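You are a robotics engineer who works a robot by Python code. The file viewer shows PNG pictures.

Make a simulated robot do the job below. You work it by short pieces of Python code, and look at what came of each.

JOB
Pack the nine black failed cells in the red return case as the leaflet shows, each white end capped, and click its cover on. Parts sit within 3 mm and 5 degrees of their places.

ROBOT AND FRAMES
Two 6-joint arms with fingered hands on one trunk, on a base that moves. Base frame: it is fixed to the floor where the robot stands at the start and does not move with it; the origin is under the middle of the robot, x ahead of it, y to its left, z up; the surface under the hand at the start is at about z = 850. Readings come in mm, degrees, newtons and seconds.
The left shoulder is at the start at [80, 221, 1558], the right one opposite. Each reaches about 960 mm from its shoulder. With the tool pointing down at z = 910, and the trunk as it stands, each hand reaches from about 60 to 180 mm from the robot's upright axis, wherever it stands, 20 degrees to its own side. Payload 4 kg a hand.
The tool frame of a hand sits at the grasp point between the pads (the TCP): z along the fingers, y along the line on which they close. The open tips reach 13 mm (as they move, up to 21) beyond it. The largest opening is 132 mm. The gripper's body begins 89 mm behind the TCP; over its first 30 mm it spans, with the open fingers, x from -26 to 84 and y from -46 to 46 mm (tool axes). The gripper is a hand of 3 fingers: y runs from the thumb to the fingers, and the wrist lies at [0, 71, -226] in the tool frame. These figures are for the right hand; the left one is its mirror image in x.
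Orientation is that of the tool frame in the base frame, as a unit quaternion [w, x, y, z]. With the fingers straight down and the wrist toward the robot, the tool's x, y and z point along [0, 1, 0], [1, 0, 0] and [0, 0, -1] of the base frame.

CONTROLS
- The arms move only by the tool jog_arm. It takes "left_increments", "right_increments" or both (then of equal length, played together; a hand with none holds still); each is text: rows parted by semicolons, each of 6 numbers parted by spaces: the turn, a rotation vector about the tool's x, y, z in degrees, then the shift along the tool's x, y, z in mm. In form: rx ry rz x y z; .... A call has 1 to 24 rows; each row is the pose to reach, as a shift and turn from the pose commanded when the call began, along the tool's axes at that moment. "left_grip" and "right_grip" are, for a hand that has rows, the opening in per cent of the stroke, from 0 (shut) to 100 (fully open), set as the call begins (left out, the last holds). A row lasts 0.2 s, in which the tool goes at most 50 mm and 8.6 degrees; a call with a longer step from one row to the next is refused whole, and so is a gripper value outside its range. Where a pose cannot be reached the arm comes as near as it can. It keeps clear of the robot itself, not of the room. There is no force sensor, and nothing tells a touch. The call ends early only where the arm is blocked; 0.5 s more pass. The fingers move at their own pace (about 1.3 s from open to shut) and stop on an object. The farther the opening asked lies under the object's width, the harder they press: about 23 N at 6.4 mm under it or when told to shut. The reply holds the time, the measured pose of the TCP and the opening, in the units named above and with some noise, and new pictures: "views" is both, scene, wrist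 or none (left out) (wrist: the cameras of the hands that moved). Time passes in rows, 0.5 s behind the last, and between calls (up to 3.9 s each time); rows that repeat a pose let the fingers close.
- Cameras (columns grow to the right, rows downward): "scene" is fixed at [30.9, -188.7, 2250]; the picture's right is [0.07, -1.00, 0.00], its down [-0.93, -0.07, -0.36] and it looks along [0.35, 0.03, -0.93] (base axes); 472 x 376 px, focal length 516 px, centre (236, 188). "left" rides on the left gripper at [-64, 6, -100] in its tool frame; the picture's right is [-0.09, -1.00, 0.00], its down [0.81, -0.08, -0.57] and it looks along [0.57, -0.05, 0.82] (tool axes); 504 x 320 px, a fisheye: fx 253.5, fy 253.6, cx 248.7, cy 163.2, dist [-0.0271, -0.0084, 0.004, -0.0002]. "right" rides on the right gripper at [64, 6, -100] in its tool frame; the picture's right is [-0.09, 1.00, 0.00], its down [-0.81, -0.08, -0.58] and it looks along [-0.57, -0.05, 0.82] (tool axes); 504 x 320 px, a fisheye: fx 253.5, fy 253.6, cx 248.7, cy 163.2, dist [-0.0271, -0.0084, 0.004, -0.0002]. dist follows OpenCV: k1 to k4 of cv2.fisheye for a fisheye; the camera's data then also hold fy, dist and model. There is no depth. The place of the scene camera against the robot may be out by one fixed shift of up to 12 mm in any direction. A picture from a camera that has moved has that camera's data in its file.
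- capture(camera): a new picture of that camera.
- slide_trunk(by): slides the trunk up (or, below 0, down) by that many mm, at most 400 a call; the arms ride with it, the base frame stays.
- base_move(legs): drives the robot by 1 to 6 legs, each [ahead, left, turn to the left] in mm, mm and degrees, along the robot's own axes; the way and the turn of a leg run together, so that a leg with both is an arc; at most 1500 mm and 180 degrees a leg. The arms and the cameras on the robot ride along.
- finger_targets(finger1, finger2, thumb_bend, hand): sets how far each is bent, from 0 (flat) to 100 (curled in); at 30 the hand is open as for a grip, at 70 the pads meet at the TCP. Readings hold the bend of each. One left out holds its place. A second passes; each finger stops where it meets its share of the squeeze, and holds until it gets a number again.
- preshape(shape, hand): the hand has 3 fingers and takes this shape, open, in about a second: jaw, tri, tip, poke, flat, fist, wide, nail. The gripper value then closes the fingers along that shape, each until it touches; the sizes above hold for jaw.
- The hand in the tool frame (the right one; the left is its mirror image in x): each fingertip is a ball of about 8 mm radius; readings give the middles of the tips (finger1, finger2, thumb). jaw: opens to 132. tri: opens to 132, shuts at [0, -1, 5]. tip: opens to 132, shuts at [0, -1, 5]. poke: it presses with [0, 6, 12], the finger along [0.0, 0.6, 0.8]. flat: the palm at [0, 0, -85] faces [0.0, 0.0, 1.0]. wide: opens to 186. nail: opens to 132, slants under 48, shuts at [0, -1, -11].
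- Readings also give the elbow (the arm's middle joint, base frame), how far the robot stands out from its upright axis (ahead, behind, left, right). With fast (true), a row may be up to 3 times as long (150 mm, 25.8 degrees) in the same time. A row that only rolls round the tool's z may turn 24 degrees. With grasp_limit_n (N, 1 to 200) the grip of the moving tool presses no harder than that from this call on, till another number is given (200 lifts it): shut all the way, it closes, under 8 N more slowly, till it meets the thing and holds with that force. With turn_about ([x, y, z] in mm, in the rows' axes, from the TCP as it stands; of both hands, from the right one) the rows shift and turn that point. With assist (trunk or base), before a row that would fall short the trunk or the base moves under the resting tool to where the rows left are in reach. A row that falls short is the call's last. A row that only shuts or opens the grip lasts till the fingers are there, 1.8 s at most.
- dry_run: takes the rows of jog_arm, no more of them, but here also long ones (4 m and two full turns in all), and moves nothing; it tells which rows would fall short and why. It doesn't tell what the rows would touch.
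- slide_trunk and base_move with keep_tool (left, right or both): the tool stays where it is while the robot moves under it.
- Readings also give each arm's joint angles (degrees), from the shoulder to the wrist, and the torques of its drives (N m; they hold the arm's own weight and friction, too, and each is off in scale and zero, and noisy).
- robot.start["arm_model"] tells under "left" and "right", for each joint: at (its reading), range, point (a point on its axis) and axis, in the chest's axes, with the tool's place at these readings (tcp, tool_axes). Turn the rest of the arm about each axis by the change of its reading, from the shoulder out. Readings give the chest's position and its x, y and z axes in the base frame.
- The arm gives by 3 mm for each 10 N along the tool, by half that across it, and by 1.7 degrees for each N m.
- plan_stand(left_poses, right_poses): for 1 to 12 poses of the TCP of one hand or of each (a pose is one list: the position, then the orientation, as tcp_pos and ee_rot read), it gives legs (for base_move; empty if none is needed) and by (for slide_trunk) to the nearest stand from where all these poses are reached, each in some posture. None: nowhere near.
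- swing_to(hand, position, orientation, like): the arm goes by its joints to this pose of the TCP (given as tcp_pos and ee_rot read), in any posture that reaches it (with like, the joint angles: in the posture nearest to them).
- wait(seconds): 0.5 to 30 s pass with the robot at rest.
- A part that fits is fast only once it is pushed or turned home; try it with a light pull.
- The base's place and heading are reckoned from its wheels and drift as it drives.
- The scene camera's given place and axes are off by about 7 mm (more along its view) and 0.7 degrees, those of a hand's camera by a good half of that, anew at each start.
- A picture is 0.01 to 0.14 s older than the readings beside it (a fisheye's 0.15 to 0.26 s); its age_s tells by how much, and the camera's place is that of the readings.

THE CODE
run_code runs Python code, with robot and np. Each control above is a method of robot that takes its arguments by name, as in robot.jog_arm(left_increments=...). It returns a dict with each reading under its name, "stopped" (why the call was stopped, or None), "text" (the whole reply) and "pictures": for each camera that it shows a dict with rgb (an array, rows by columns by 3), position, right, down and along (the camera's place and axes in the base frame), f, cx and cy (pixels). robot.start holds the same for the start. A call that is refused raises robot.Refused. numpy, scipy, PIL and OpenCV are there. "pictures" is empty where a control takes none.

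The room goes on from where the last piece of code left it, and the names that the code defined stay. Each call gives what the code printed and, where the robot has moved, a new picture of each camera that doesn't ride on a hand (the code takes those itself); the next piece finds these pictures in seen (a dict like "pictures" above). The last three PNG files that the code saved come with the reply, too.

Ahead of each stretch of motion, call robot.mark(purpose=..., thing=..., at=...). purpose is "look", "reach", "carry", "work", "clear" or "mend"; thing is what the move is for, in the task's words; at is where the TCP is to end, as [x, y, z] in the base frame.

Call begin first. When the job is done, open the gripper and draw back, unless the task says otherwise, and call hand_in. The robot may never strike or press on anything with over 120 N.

Request:
begin()

```text
The code runs in /workdir/runs/start0.
t: 0.0
left_tcp_pos: [600.8, 220.7, 942.4]
left_ee_rot: [0.0, 0.707, 0.707, 0.0]
left_grip_width: 132.1
left_shape: jaw
left_bend: [30.0, 30.0, 30.0]
left_fingertips: [[-11.9, 73.9, 4.9], [11.4, 73.6, 4.6], [0.0, -75.7, 4.0]]
left_joint angles: [0.0, 38.8, 0.0, 37.2, 0.0, -115.8, 0.0]
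left_joint torques: [-1.27, 20.96, -2.25, 6.78, 0.23, -0.36, 0.1]
left_elbow: [343.5, 221.3, 1287.6]
right_tcp_pos: [600.0, -220.2, 943.0]
right_ee_rot: [0.0, 0.707, 0.707, -0.001]
right_grip_width: 132.0
right_shape: jaw
right_bend: [30.0, 30.0, 30.0]
right_fingertips: [[12.7, 74.1, 5.8], [-12.0, 74.0, 5.5], [0.2, -75.4, 4.2]]
right_joint angles: [0.0, 38.8, 0.0, 37.3, 0.0, -115.9, 0.0]
right_joint torques: [-0.34, 23.25, -2.3, 5.87, 0.2, -0.63, -0.18]
right_elbow: [346.9, -220.1, 1291.5]
trunk travel left (down, up): [-811.0, 29.0]
robot x, y, heading: [1.6, -0.5, 0.0]
stands out: [726.0, 290.0, 293.0, 293.0]
chest position: [5.5, -0.9, 1558.7]
chest axes: [[1.0, 0.0, -0.0036], [0.0, 1.0, 0.0], [0.0036, 0.0, 1.0]]
at 0 s; pictures: scene
```

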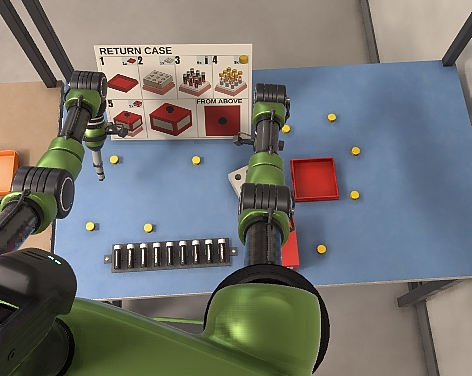

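```python
from PIL import Image
import json
print(robot.start.keys())
print(robot.start['arm_model'])
def save(p,name,s=3):
    im=Image.fromarray(p['rgb'].astype(np.uint8))
    im=im.resize((im.width*s,im.height*s),Image.LANCZOS)
    im.save(name)
P={}
for c in ['scene','left','right']:
    r=robot.capture(camera=c)
    p=r['pictures'][c]
    P[c]=p
    print({k:v for k,v in p.items() if k!='rgb'})
    save(p,c+'.png')
```

```text
dict_keys(['stopped', 'text', 't', 'left_tcp_pos', 'left_ee_rot', 'left_grip_width', 'left_shape', 'left_bend', 'left_fingertips', 'left_joint angles', 'left_joint torques', 'left_elbow', 'right_tcp_pos', 'right_ee_rot', 'right_grip_width', 'right_shape', 'right_bend', 'right_fingertips', 'right_joint angles', 'right_joint torques', 'right_elbow', 'trunk travel left (down, up)', 'robot x, y, heading', 'stands out', 'chest position', 'chest axes', 'pictures', 'arm_model'])
{'left': {'at': [0.01, 38.77, 0.0, 37.22, 0.01, -115.85, 0.01], 'range': [[-107.0, 107.0], [-66.0, 124.0], [0.0, 0.0], [2.0, 147.0], [-164.0, 164.0], [-115.0, 115.0], [-172.0, 172.0]], 'point': [[74.0, 220.8, 104.0], [74.4, 220.8, 0.4], [145.2, 220.8, -87.0], [339.8, 220.9, -267.2], [437.0, 220.9, -330.2], [662.9, 220.9, -385.7], [618.2, 220.9, -439.6]], 'axis': [[-0.0036, 0.0, 1.0], [0.0001, -1.0, 0.0], [0.0, 0.0, 0.0], [0.0001, -1.0, 0.0], [-0.9711, -0.0001, 0.2387], [0.0001, -1.0, 0.0002], [0.6382, 0.0002, 0.7699]], 'slides': [False, False, False, False, False, False, False], 'tcp': [593.5, 220.9, -611.8], 'tool_axes': [[-0.0002, 1.0, -0.0001], [1.0, 0.0002, 0.006], [0.006, -0.0001, -1.0]]}, 'right': {'at': [0.0, 38.76, 0.0, 37.32, 0.0, -115.94, 0.0], 'range': [[-107.0, 107.0], [-66.0, 124.0], [0.0, 0.0], [2.0, 147.0], [-164.0, 164.0], [-115.0, 115.0], [-172.0, 172.0]], 'point':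 [[74.0, -220.8, 104.0], [74.4, -220.8, 0.4], [145.2, -220.8, -87.1], [339.7, -220.8, -267.3], [437.0, -220.8, -330.1], [663.0, -220.8, -385.3], [618.3, -220.8, -439.1]], 'axis': [[0.0036, 0.0, -1.0], [0.0, -1.0, 0.0], [0.0, 0.0, 0.0], [0.0, -1.0, 0.0], [0.9715, 0.0, -0.2371], [0.0, -1.0, 0.0001], [-0.6382, 0.0, -0.7699]], 'slides': [False, False, False, False, False, False, False], 'tcp': [593.6, -220.8, -611.3], 'tool_axes': [[0.0, 1.0, -0.0001], [1.0, 0.0, 0.006], [0.006, -0.0001, -1.0]]}}
{'position': array([  30.9, -188.7, 2250. ]), 'right': array([ 0.0729, -0.9973,  0.    ]), 'down': array([-0.9322, -0.0682, -0.3554]), 'along': array([ 0.3544,  0.0259, -0.9347]), 'f': 516.5, 'cx': 236.0, 'cy': 188.0, 'age_s': 0.02}
{'position': array([ 605.9,  156.4, 1041.4]), 'right': array([-9.957e-01, -9.300e-02,  9.000e-04]), 'down': array([-0.0756,  0.8146,  0.5751]), 'along': array([-0.0543,  0.5725, -0.8181]), 'f': 253.5, 'cx': 248.7, 'cy': 163.2, 'fy': 253.6, 'dist': array([-0.0271, -0.0084,  0.004 , -0.0002]), 'model': 'fisheye', 'age_s': 0.262}
{'position': array([ 606.6, -157. , 1043.1]), 'right': array([ 0.9957, -0.0924, -0.002 ]), 'down': array([-0.0744, -0.8139,  0.5761]), 'along': array([-0.0548, -0.5735, -0.8174]), 'f': 253.5, 'cx': 248.7, 'cy': 163.2, 'fy': 253.6, 'dist': array([-0.0271, -0.0084,  0.004 , -0.0002]), 'model': 'fisheye', 'age_s': 0.245}
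at 0 s; pictures: scene.png, left.png, right.png
```

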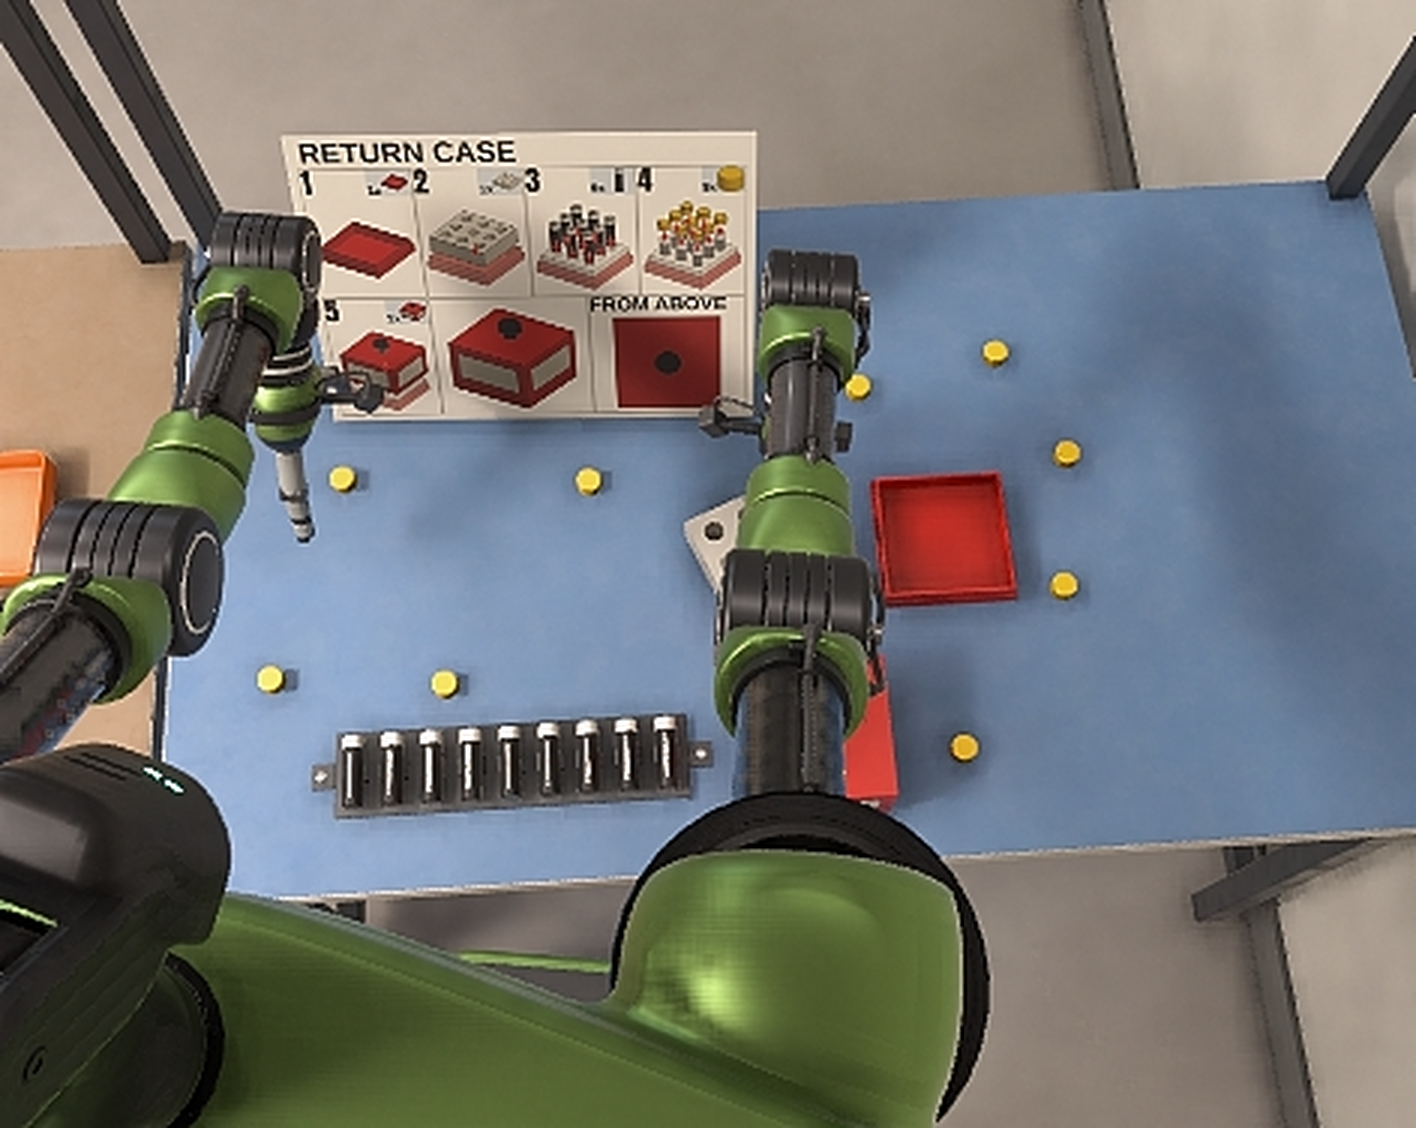

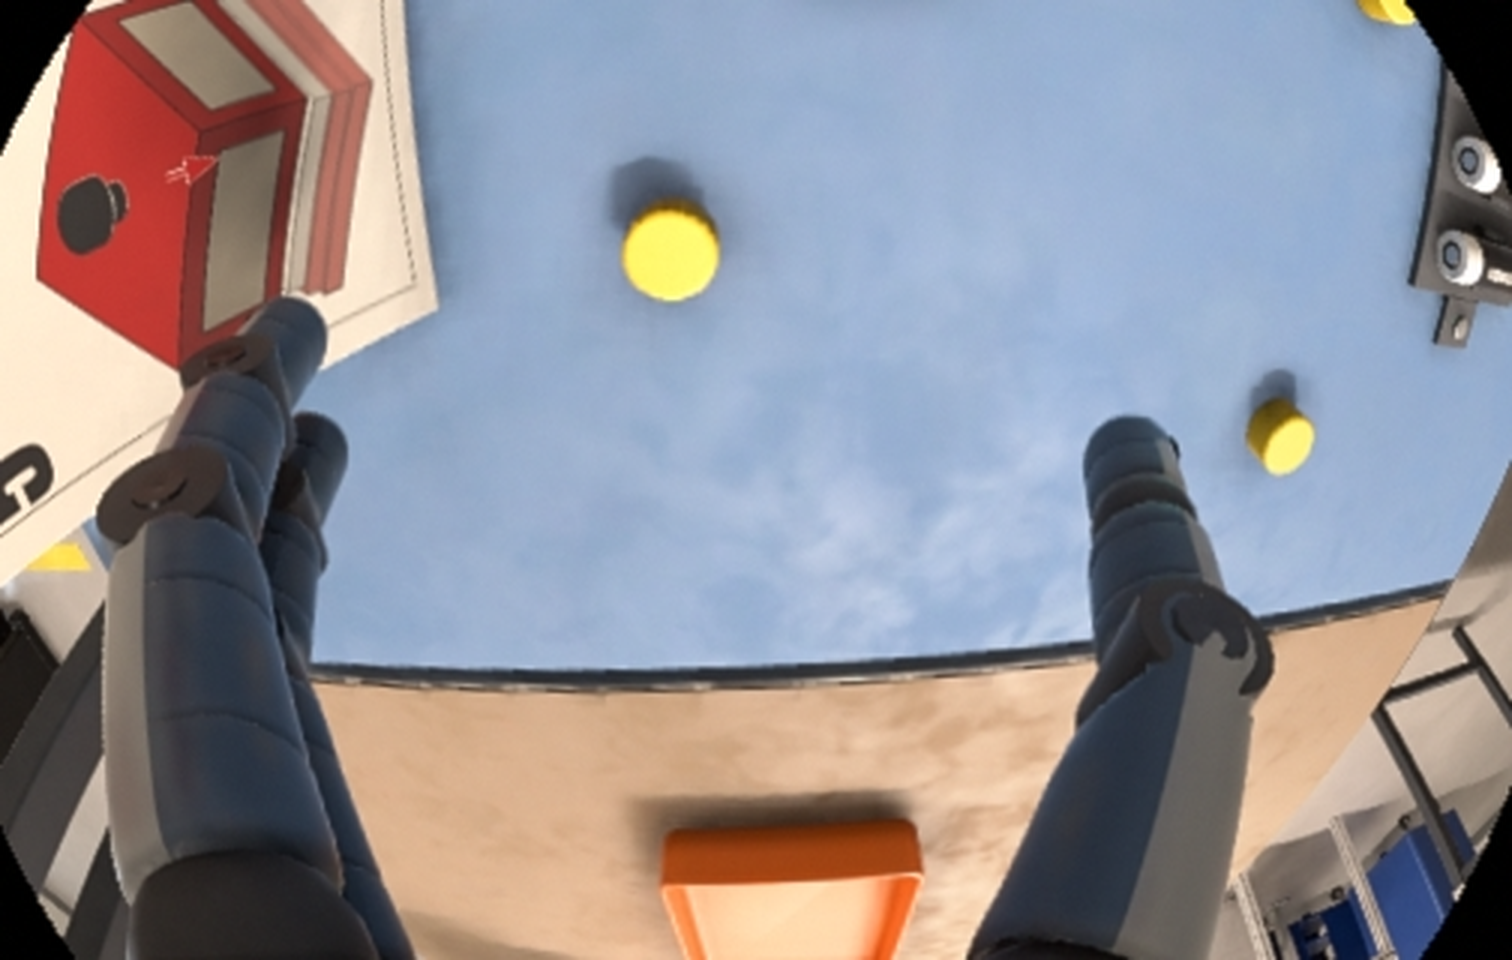

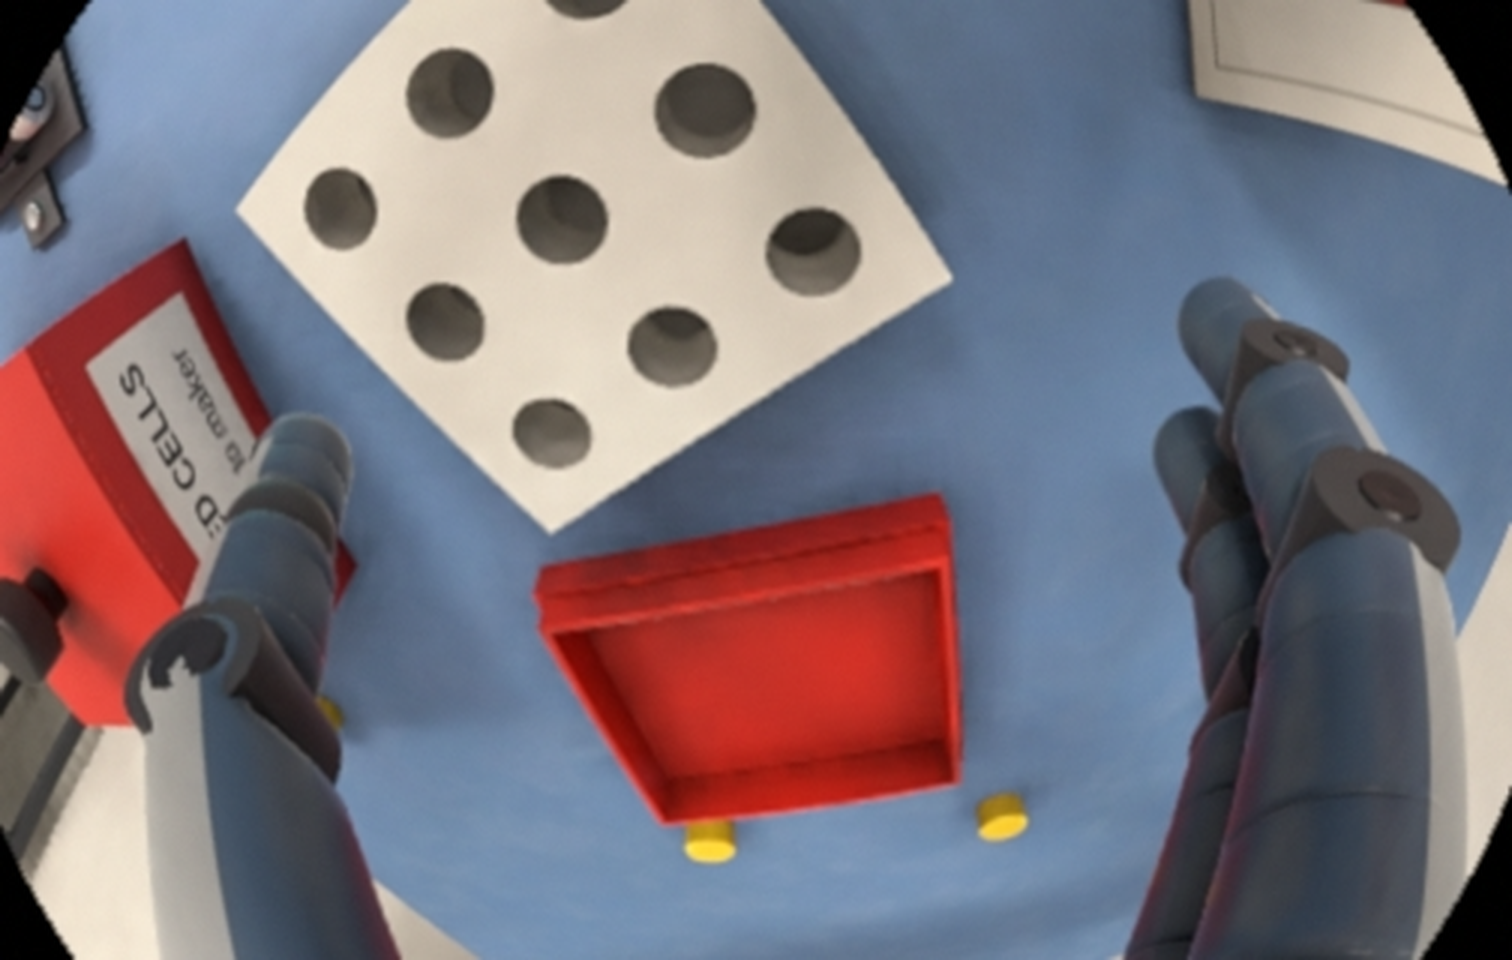

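```python
import cv2
def avg(cam,n=6):
    ims=[];
    for i in range(n):
        p=robot.capture(camera=cam)['pictures'][cam]
        ims.append(p['rgb'].astype(float))
    p=dict(p); p['rgb']=np.mean(ims,0)
    return p
S0=avg('scene',10)
def crop(p,box,name,s=6):
    x0,y0,x1,y1=box
    im=np.clip(p['rgb'],0,255).astype(np.uint8)[y0:y1,x0:x1]
    im=cv2.resize(im,None,fx=s,fy=s,interpolation=cv2.INTER_CUBIC)
    Image.fromarray(im).save(name)
crop(S0,(88,38,260,145),'a.png',9)
crop(S0,(95,225,245,280),'b.png',10)
crop(S0,(220,105,370,280),'c.png',7)
r=robot.capture(camera='scene'); print(r['text'])
```

```text
taken
at 0 s; pictures: a.png, b.png, c.png
```

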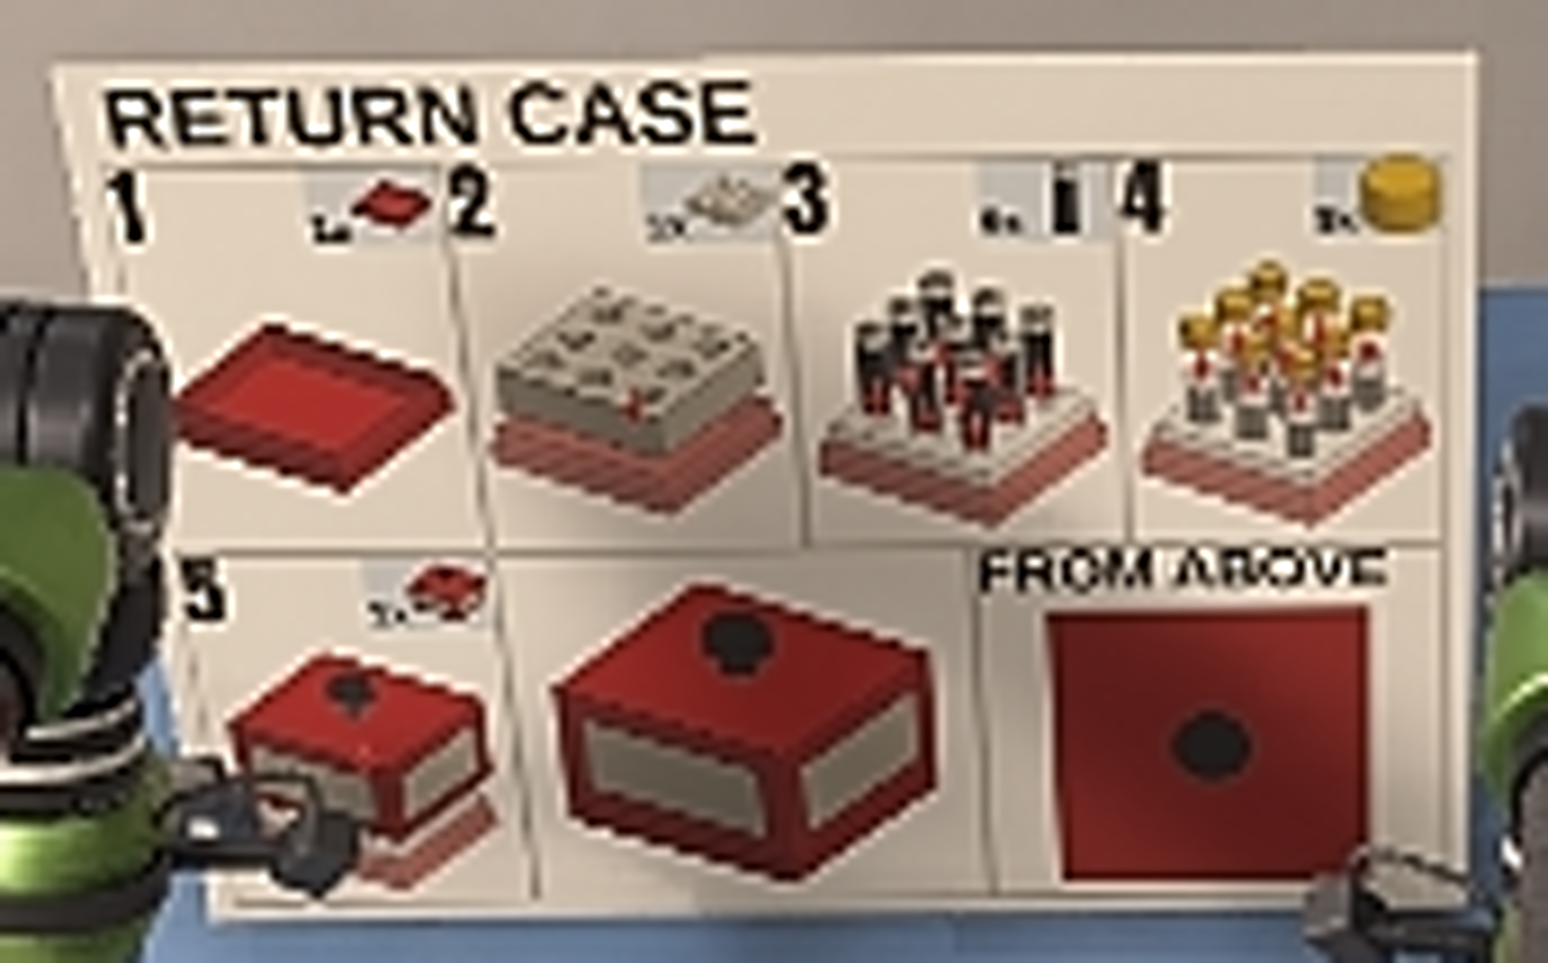

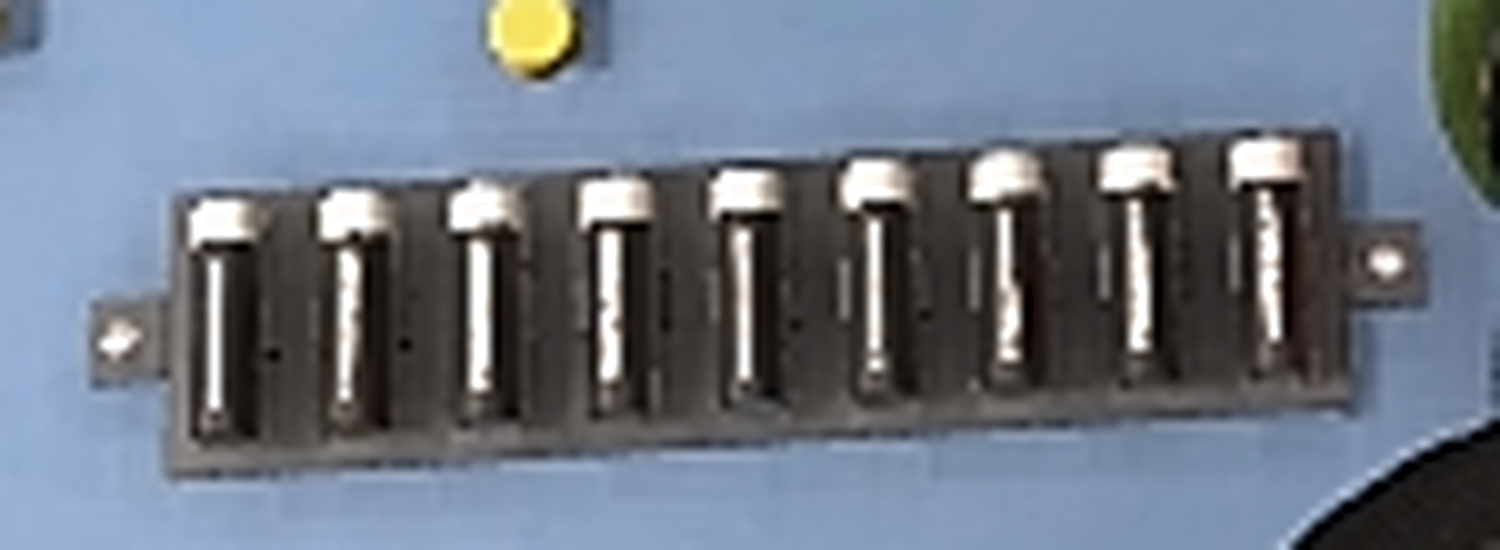

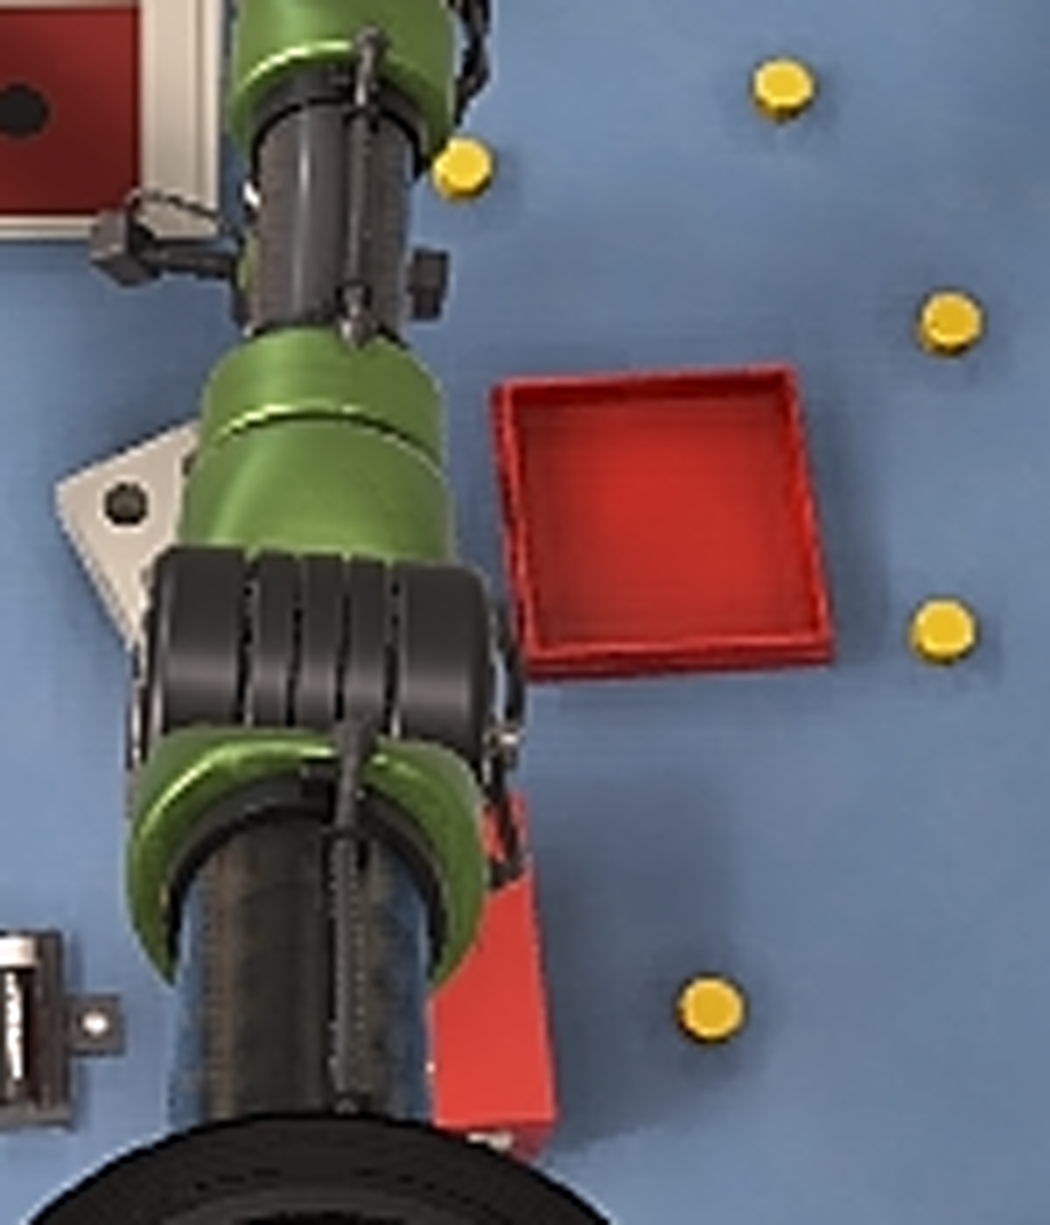

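```python
from scipy.spatial.transform import Rotation as Rot
from scipy.optimize import least_squares
np.set_printoptions(precision=2,suppress=True,linewidth=160)
def ray(p,u,v):
    x=(u-p['cx'])/p['f']; y=(v-p['cy'])/p.get('fy',p['f'])
    if p.get('model')=='fisheye':
        td=np.hypot(x,y); k=p['dist']; t=td
        for _ in range(20):
            f=t*(1+k[0]*t**2+k[1]*t**4+k[2]*t**6+k[3]*t**8)-td
            df=1+3*k[0]*t**2+5*k[1]*t**4+7*k[2]*t**6+9*k[3]*t**8
            t-=f/df
        s=np.sin(t)/td if td>1e-9 else 1
        d=np.array([x*s,y*s,np.cos(t)])
    else:
        d=np.array([x,y,1.]); d/=np.linalg.norm(d)
    return d[0]*p['right']+d[1]*p['down']+d[2]*p['along']
def onz(p,u,v,z):
    d=ray(p,u,v); return p['position']+d*(z-p['position'][2])/d[2]
def proj(p,X):
    X=np.atleast_2d(X)-p['position']
    x=X@p['right']; y=X@p['down']; z=X@p['along']
    if p.get('model')=='fisheye':
        r=np.hypot(x,y); t=np.arctan2(r,z); k=p['dist']
        td=t*(1+k[0]*t**2+k[1]*t**4+k[2]*t**6+k[3]*t**8)
        s=td/np.maximum(r,1e-9)
        return np.c_[p['cx']+p['f']*x*s,p['cy']+p['fy']*y*s]
    return np.c_[p['cx']+p['f']*x/z,p['cy']+p['f']*y/z]
L0=avg('left',6); R0=avg('right',6)
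def yellow(p,minA=15):
    im=p['rgb']
    m=((im[...,0]-im[...,2]>70)&(im[...,1]-im[...,2]>50)&(im[...,0]>im[...,1]-5)&(im[...,1]>0.65*im[...,0])).astype(np.uint8)
    n,lab,st,cen=cv2.connectedComponentsWithStats(m)
    return [(cen[i],st[i]) for i in range(1,n) if st[i][4]>=minA]
for c,s in yellow(S0):
    print(c,s,onz(S0,*c,860))
print('L')
for c,s in yellow(L0): print(c,s,onz(L0,*c,860))
print('R')
for c,s in yellow(R0): print(c,s,onz(R0,*c,860))
def cz(u,v,box,s): return ((u+0.5)/s-0.5+box[0],(v+0.5)/s-0.5+box[1])
for uv in [(220,200),(215,437),(1265,138),(1275,378),(172,195),(172,475),(1335,130),(1350,405),(118,342),(1385,262)]:
    print(uv,onz(S0,*cz(*uv,(95,225),10),865))
for uv in [(497,385),(792,368),(830,645),(525,662)]:
    print('base',uv,onz(S0,*cz(*uv,(220,105),7),875))
save(R0,'right.png'); save(L0,'left.png')
```

```text
[243.44  58.95] [240  55   8   9  59] [ 997.71 -141.75  860.  ]
[228.61  72.23] [220  68  17  12  64] [945.   -98.55 860.  ]
[331.37 117.11] [328 114   8   7  46] [ 808.82 -422.3   860.  ]
[285.38 128.54] [282 125   8   8  52] [ 759.8  -284.51  860.  ]
[355.33 150.62] [352 147   8   8  52] [ 701.78 -493.88  860.  ]
[113.66 159.18] [110 156   8   8  44] [622.14 215.34 860.  ]
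[195.71 159.98] [192 156   8   9  51] [637.18 -25.62 860.  ]
[  5.64 173.59] [  0 158  14  34 351] [553.8  521.66 860.  ]
[354.16 194.63] [350 191   9   8  57] [ 562.34 -489.3   860.  ]
[ 90.   226.09] [ 87 223   7   8  46] [414.31 249.29 860.  ]
[147.71 227.49] [144 224   8   8  49] [422.04  87.54 860.  ]
[321.07 248.6 ] [317 245   9   9  60] [ 396.81 -397.05  860.  ]
L
[462.4    2.96] [453   0  18   8 108] [421.22  92.86 860.  ]
[223.07  83.48] [207  68  33  32 797] [619.47 213.28 860.  ]
[426.63 145.84] [417 136  20  21 322] [415.11 245.02 860.  ]
[ 19.85 185.98] [  9 180  21  11 164] [916.64 353.33 860.  ]
[231.33 306.15] [228 295   8  25  27] [595.74 601.07 860.  ]
[225.21 307.86] [221 296   9  24  29] [606.67 612.15 860.  ]
R
[333.49 272.26] [327 265  15  15 183] [ 702.88 -496.99  860.  ]
[236.28 280.24] [229 274  16  13 180] [ 556.33 -495.42  860.  ]
(220, 200) [365.87 165.62 865.  ]
(215, 437) [300.41 156.76 865.  ]
(1265, 138) [ 404.41 -119.95  865.  ]
(1275, 378) [ 337.5  -128.26  865.  ]
(172, 195) [366.31 179.03 865.  ]
(172, 475) [289.28 166.73 865.  ]
(1335, 130) [ 408.1  -139.08  865.  ]
(1350, 405) [ 331.57 -149.18  865.  ]
(118, 342) [324.42 187.2  865.  ]
(1385, 262) [ 371.85 -155.68  865.  ]
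base (497, 385) [ 652.05 -302.47  875.  ]
base (792, 368) [ 668.74 -424.68  875.  ]
base (830, 645) [ 547.   -440.81  875.  ]
base (525, 662) [ 530.72 -318.07  875.  ]
at 0 s; pictures: right.png, left.png
```

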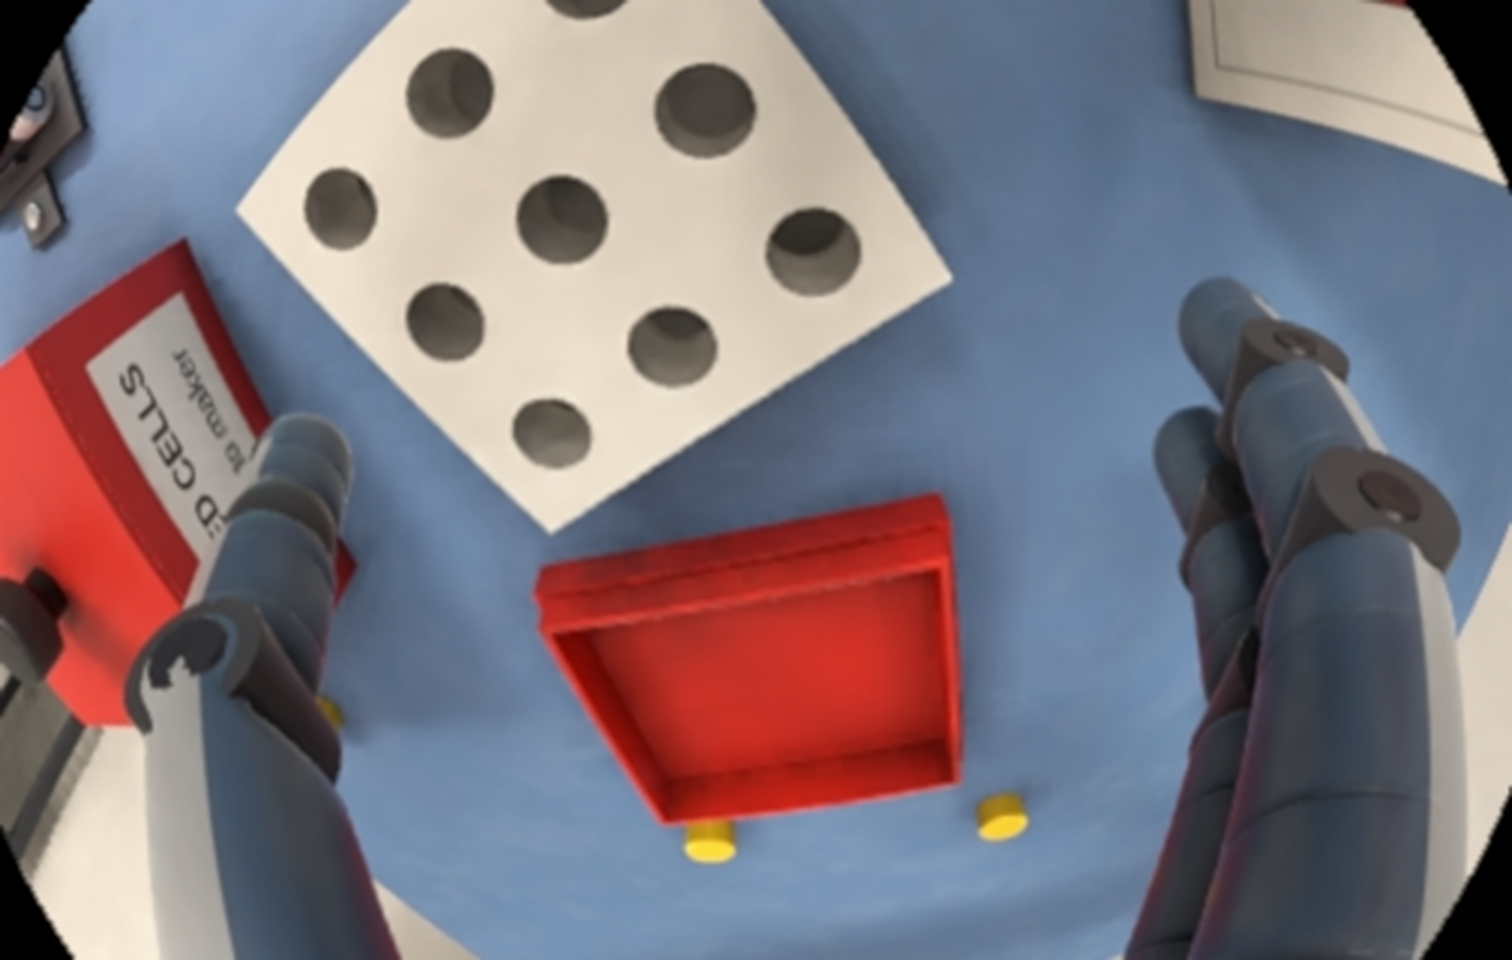

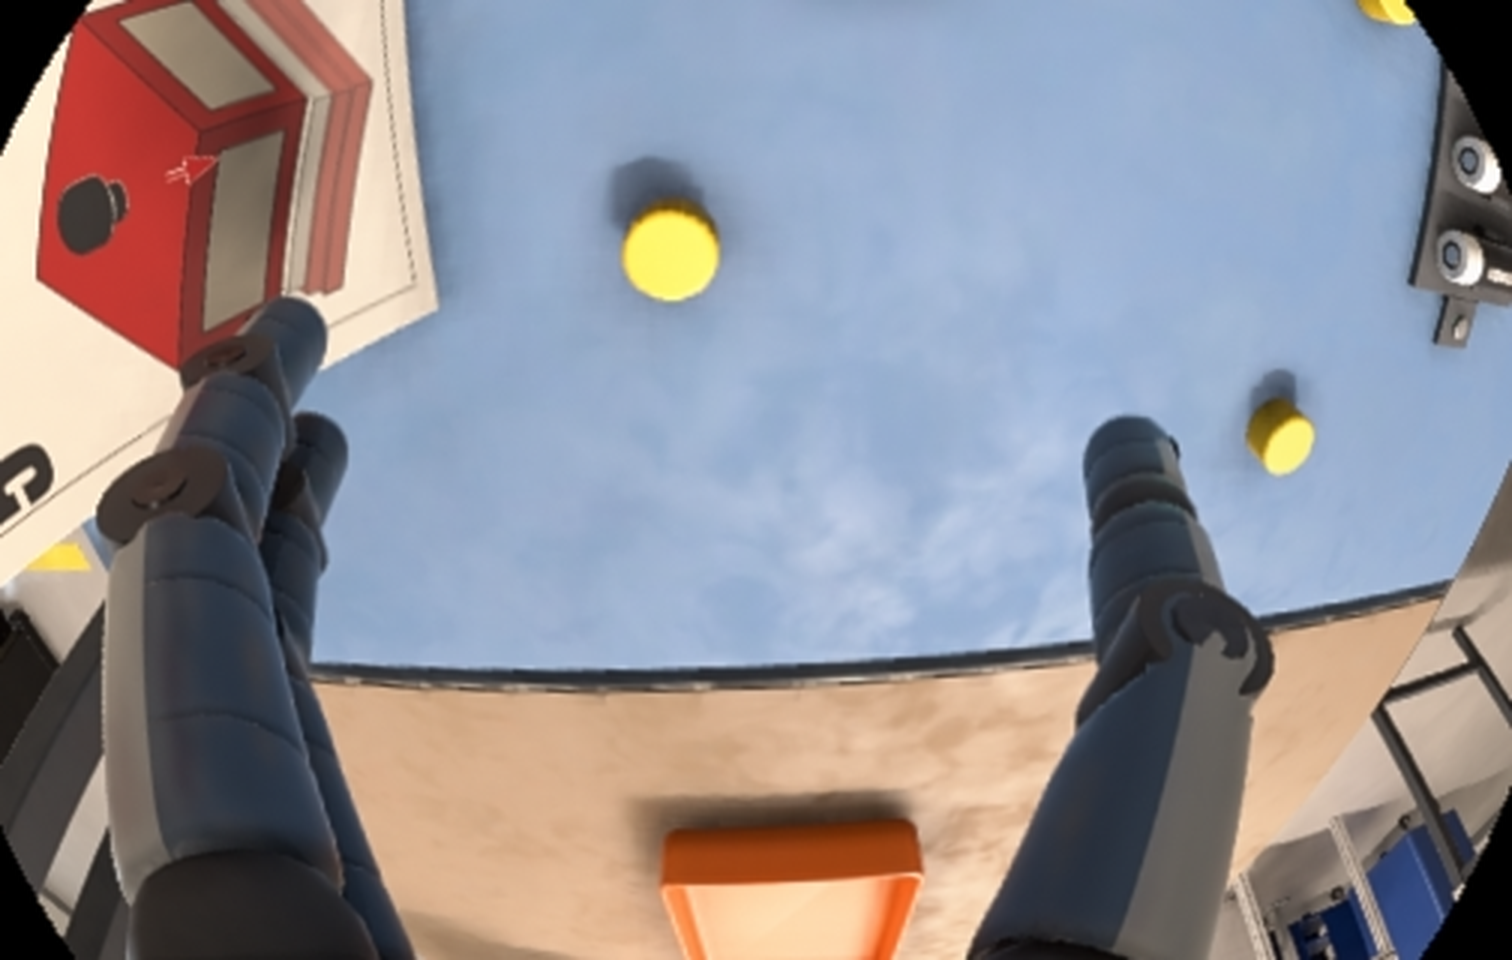

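```python
crop(L0,(444,0,504,130),'a.png',9)
crop(R0,(0,0,130,250),'b.png',5)
crop(R0,(165,150,345,300),'c.png',8)
```

```text
at 0 s; pictures: a.png, b.png, c.png
```

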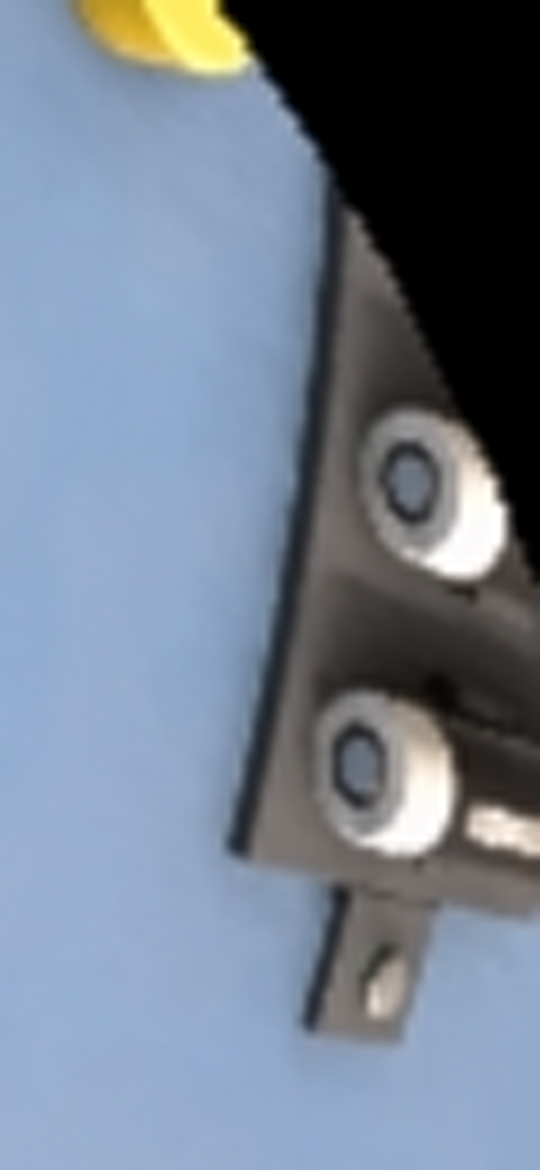

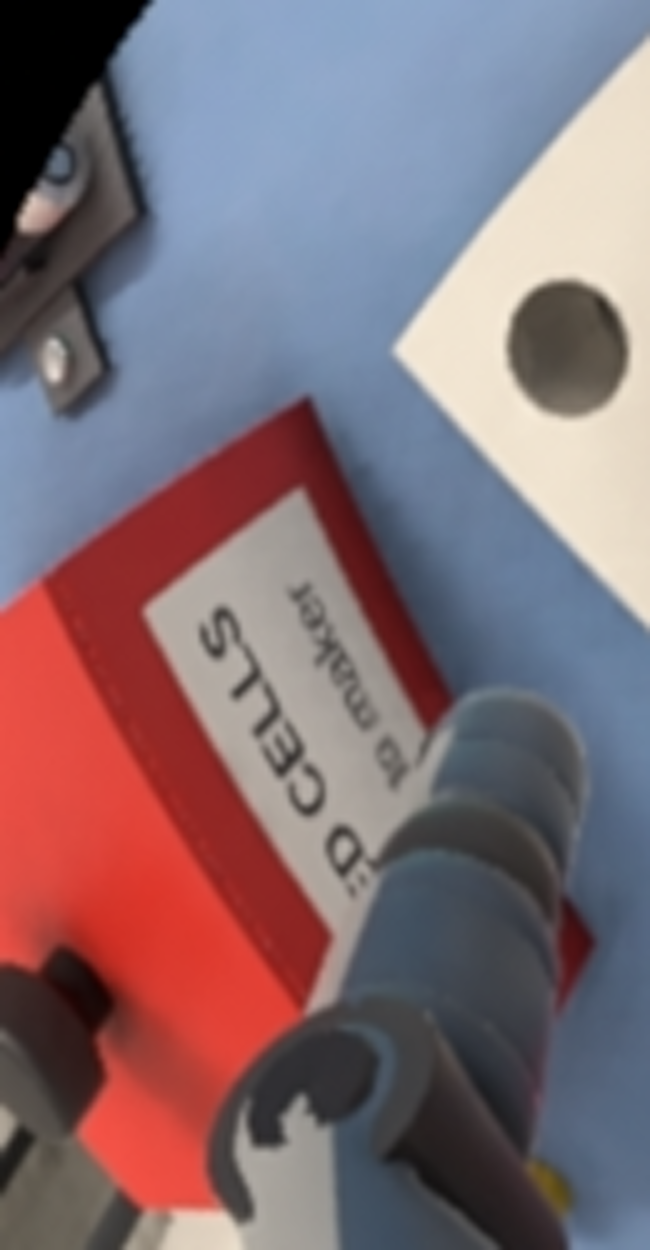

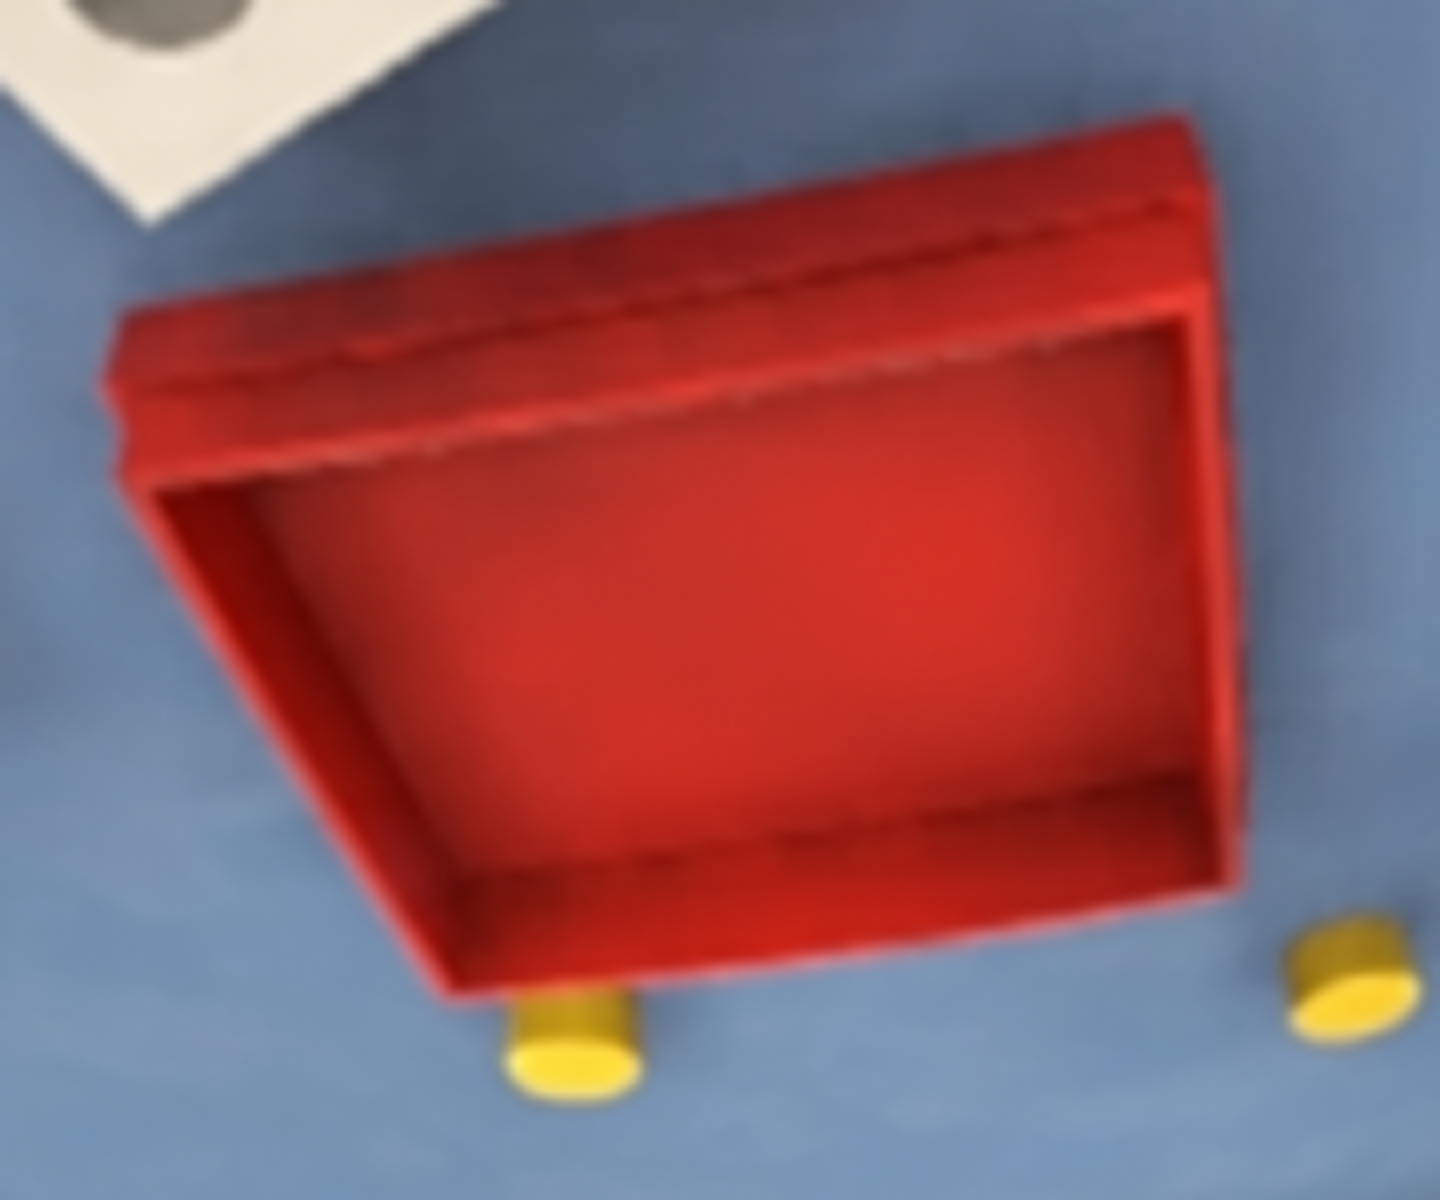

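```python
import time
B=(165,150)
pts={'b0':(125,317),'b1':(1187,110),'s0':(103,385),'s1':(1213,185),'t0':(116,480),'t1':(1212,283),'t2':(1240,890),'t3':(445,1000),'i0':(152,490),'i1':(1187,317),'f2':(1195,770),'f3':(470,880)}
q={k:cz(*v,B,8) for k,v in pts.items()}
for k in ['b0','b1']: print(k,onz(R0,*q[k],850))
for z in (860,862,864,866):
    print(z,[onz(R0,*q[k],z) for k in ['s0','s1']])
for z in (870,872,874,876,878):
    X=[onz(R0,*q[k],z) for k in ['t0','t1','t2','t3','i0','i1']]
    print(z,np.array(X)[:,:2].ravel(),[round(np.linalg.norm(X[i]-X[(i+1)%4]),1) for i in range(4)],np.linalg.norm(X[4]-X[5]))
for z in (852,854,856): print(z,[onz(R0,*q[k],z) for k in ['f2','f3']])
# insert
g=R0['rgb'].mean(2)
m=(g<165).astype(np.uint8)
n,lab,st,cen=cv2.connectedComponentsWithStats(m)
H=[]
for i in range(1,n):
    if 300<st[i][4]<1200: 
        H.append(cen[i]); print(cen[i],st[i])
for z in (875,880,885,890):
    X=np.array([onz(R0,*h,z) for h in H])
    C=np.array([onz(R0,*cz(*uv,(0,0),3),z) for uv in [(236,210),(552,535),(954,279)]])
    print(z,X[:,:2].ravel(),'\n  ',C[:,:2].ravel(),np.linalg.norm(C[0]-C[1]),np.linalg.norm(C[2]-C[1]))
```

```text
b0 [ 519.7  -318.89  850.  ]
b1 [ 654.66 -298.19  850.  ]
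860 [array([ 518.11, -321.62,  860.  ]), array([ 655.97, -301.96,  860.  ])]
862 [array([ 519.07, -319.82,  862.  ]), array([ 655.43, -300.37,  862.  ])]
864 [array([ 520.04, -318.02,  864.  ]), array([ 654.89, -298.79,  864.  ])]
866 [array([ 521.01, -316.22,  866.  ]), array([ 654.35, -297.21,  866.  ])]
870 [ 519.99 -328.84  654.2  -308.31  672.03 -440.57  539.28 -459.29  524.3  -330.83  651.57 -313.2 ] [np.float64(135.8), np.float64(133.5), np.float64(134.1), np.float64(131.9)] 128.47959299363814
872 [ 520.99 -326.86  653.65 -306.56  671.27 -437.29  540.06 -455.8   525.26 -328.82  651.05 -311.39] [np.float64(134.2), np.float64(131.9), np.float64(132.5), np.float64(130.3)] 126.99513784639791
874 [ 521.99 -324.87  653.1  -304.82  670.52 -434.02  540.84 -452.31  526.21 -326.81  650.53 -309.59] [np.float64(132.6), np.float64(130.4), np.float64(131.0), np.float64(128.8)] 125.51068269915778
876 [ 522.99 -322.89  652.55 -303.07  669.76 -430.74  541.61 -448.81  527.16 -324.8   650.01 -307.78] [np.float64(131.1), np.float64(128.8), np.float64(129.4), np.float64(127.3)] 124.02622755191757
878 [ 524.   -320.9   652.   -301.32  669.   -427.46  542.39 -445.32  528.11 -322.79  649.49 -305.98] [np.float64(129.5), np.float64(127.3), np.float64(127.9), np.float64(125.8)] 122.54177240467735
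852 [array([ 666.29, -429.91,  852.  ]), array([ 544.39, -448.17,  852.  ])]
854 [array([ 665.66, -427.05,  854.  ]), array([ 545.04, -445.12,  854.  ])]
856 [array([ 665.04, -424.19,  856.  ]), array([ 545.69, -442.07,  856.  ])]
[149.65  30.6 ] [135  16  30  30 713]
[234.82  36.35] [218  21  35  32 888]
[113.12  69.03] [101  56  25  27 529]
[186.89  72.75] [172  58  31  30 741]
[270.59  83.32] [255  68  32  31 775]
[147.96 106.85] [135  94  27  27 557]
[223.63 114.97] [209 102  30  27 647]
[ 52.67 142.42] [ 39 120  27  45 351]
[183.55 143.81] [171 133  26  23 484]
875 [ 539.06 -160.28  595.66 -174.56  503.58 -181.26  560.1  -195.49  616.46 -209.63  524.69 -216.47  581.16 -230.64  404.93 -232.35  545.81 -251.61] 
   [ 470.18 -173.15  537.57 -285.46  649.82 -218.35] 130.98002654649272 130.78240815233247
880 [ 541.07 -160.19  595.98 -174.04  506.65 -180.54  561.48 -194.35  616.17 -208.06  527.13 -214.7   581.91 -228.45  410.93 -230.11  547.62 -248.8 ] 
   [ 474.24 -172.67  539.62 -281.64  648.53 -216.52] 127.08413045647212 126.89239006332797
885 [ 543.08 -160.09  596.31 -173.52  509.71 -179.82  562.86 -193.2   615.88 -206.5   529.56 -212.93  582.67 -226.26  416.93 -227.87  549.43 -245.99] 
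   [ 478.29 -172.19  541.68 -277.82  647.25 -214.7 ] 123.18823436645154 123.00237197432332
890 [ 545.09 -159.99  596.63 -172.99  512.78 -179.1   564.25 -192.06  615.58 -204.93  532.   -211.16  583.43 -224.07  422.93 -225.63  551.24 -243.17] 
   [ 482.35 -171.71  543.73 -274.    645.96 -212.87] 119.29233827643091 119.1123538853189
at 0 s; pictures: none, as the robot has not moved
```

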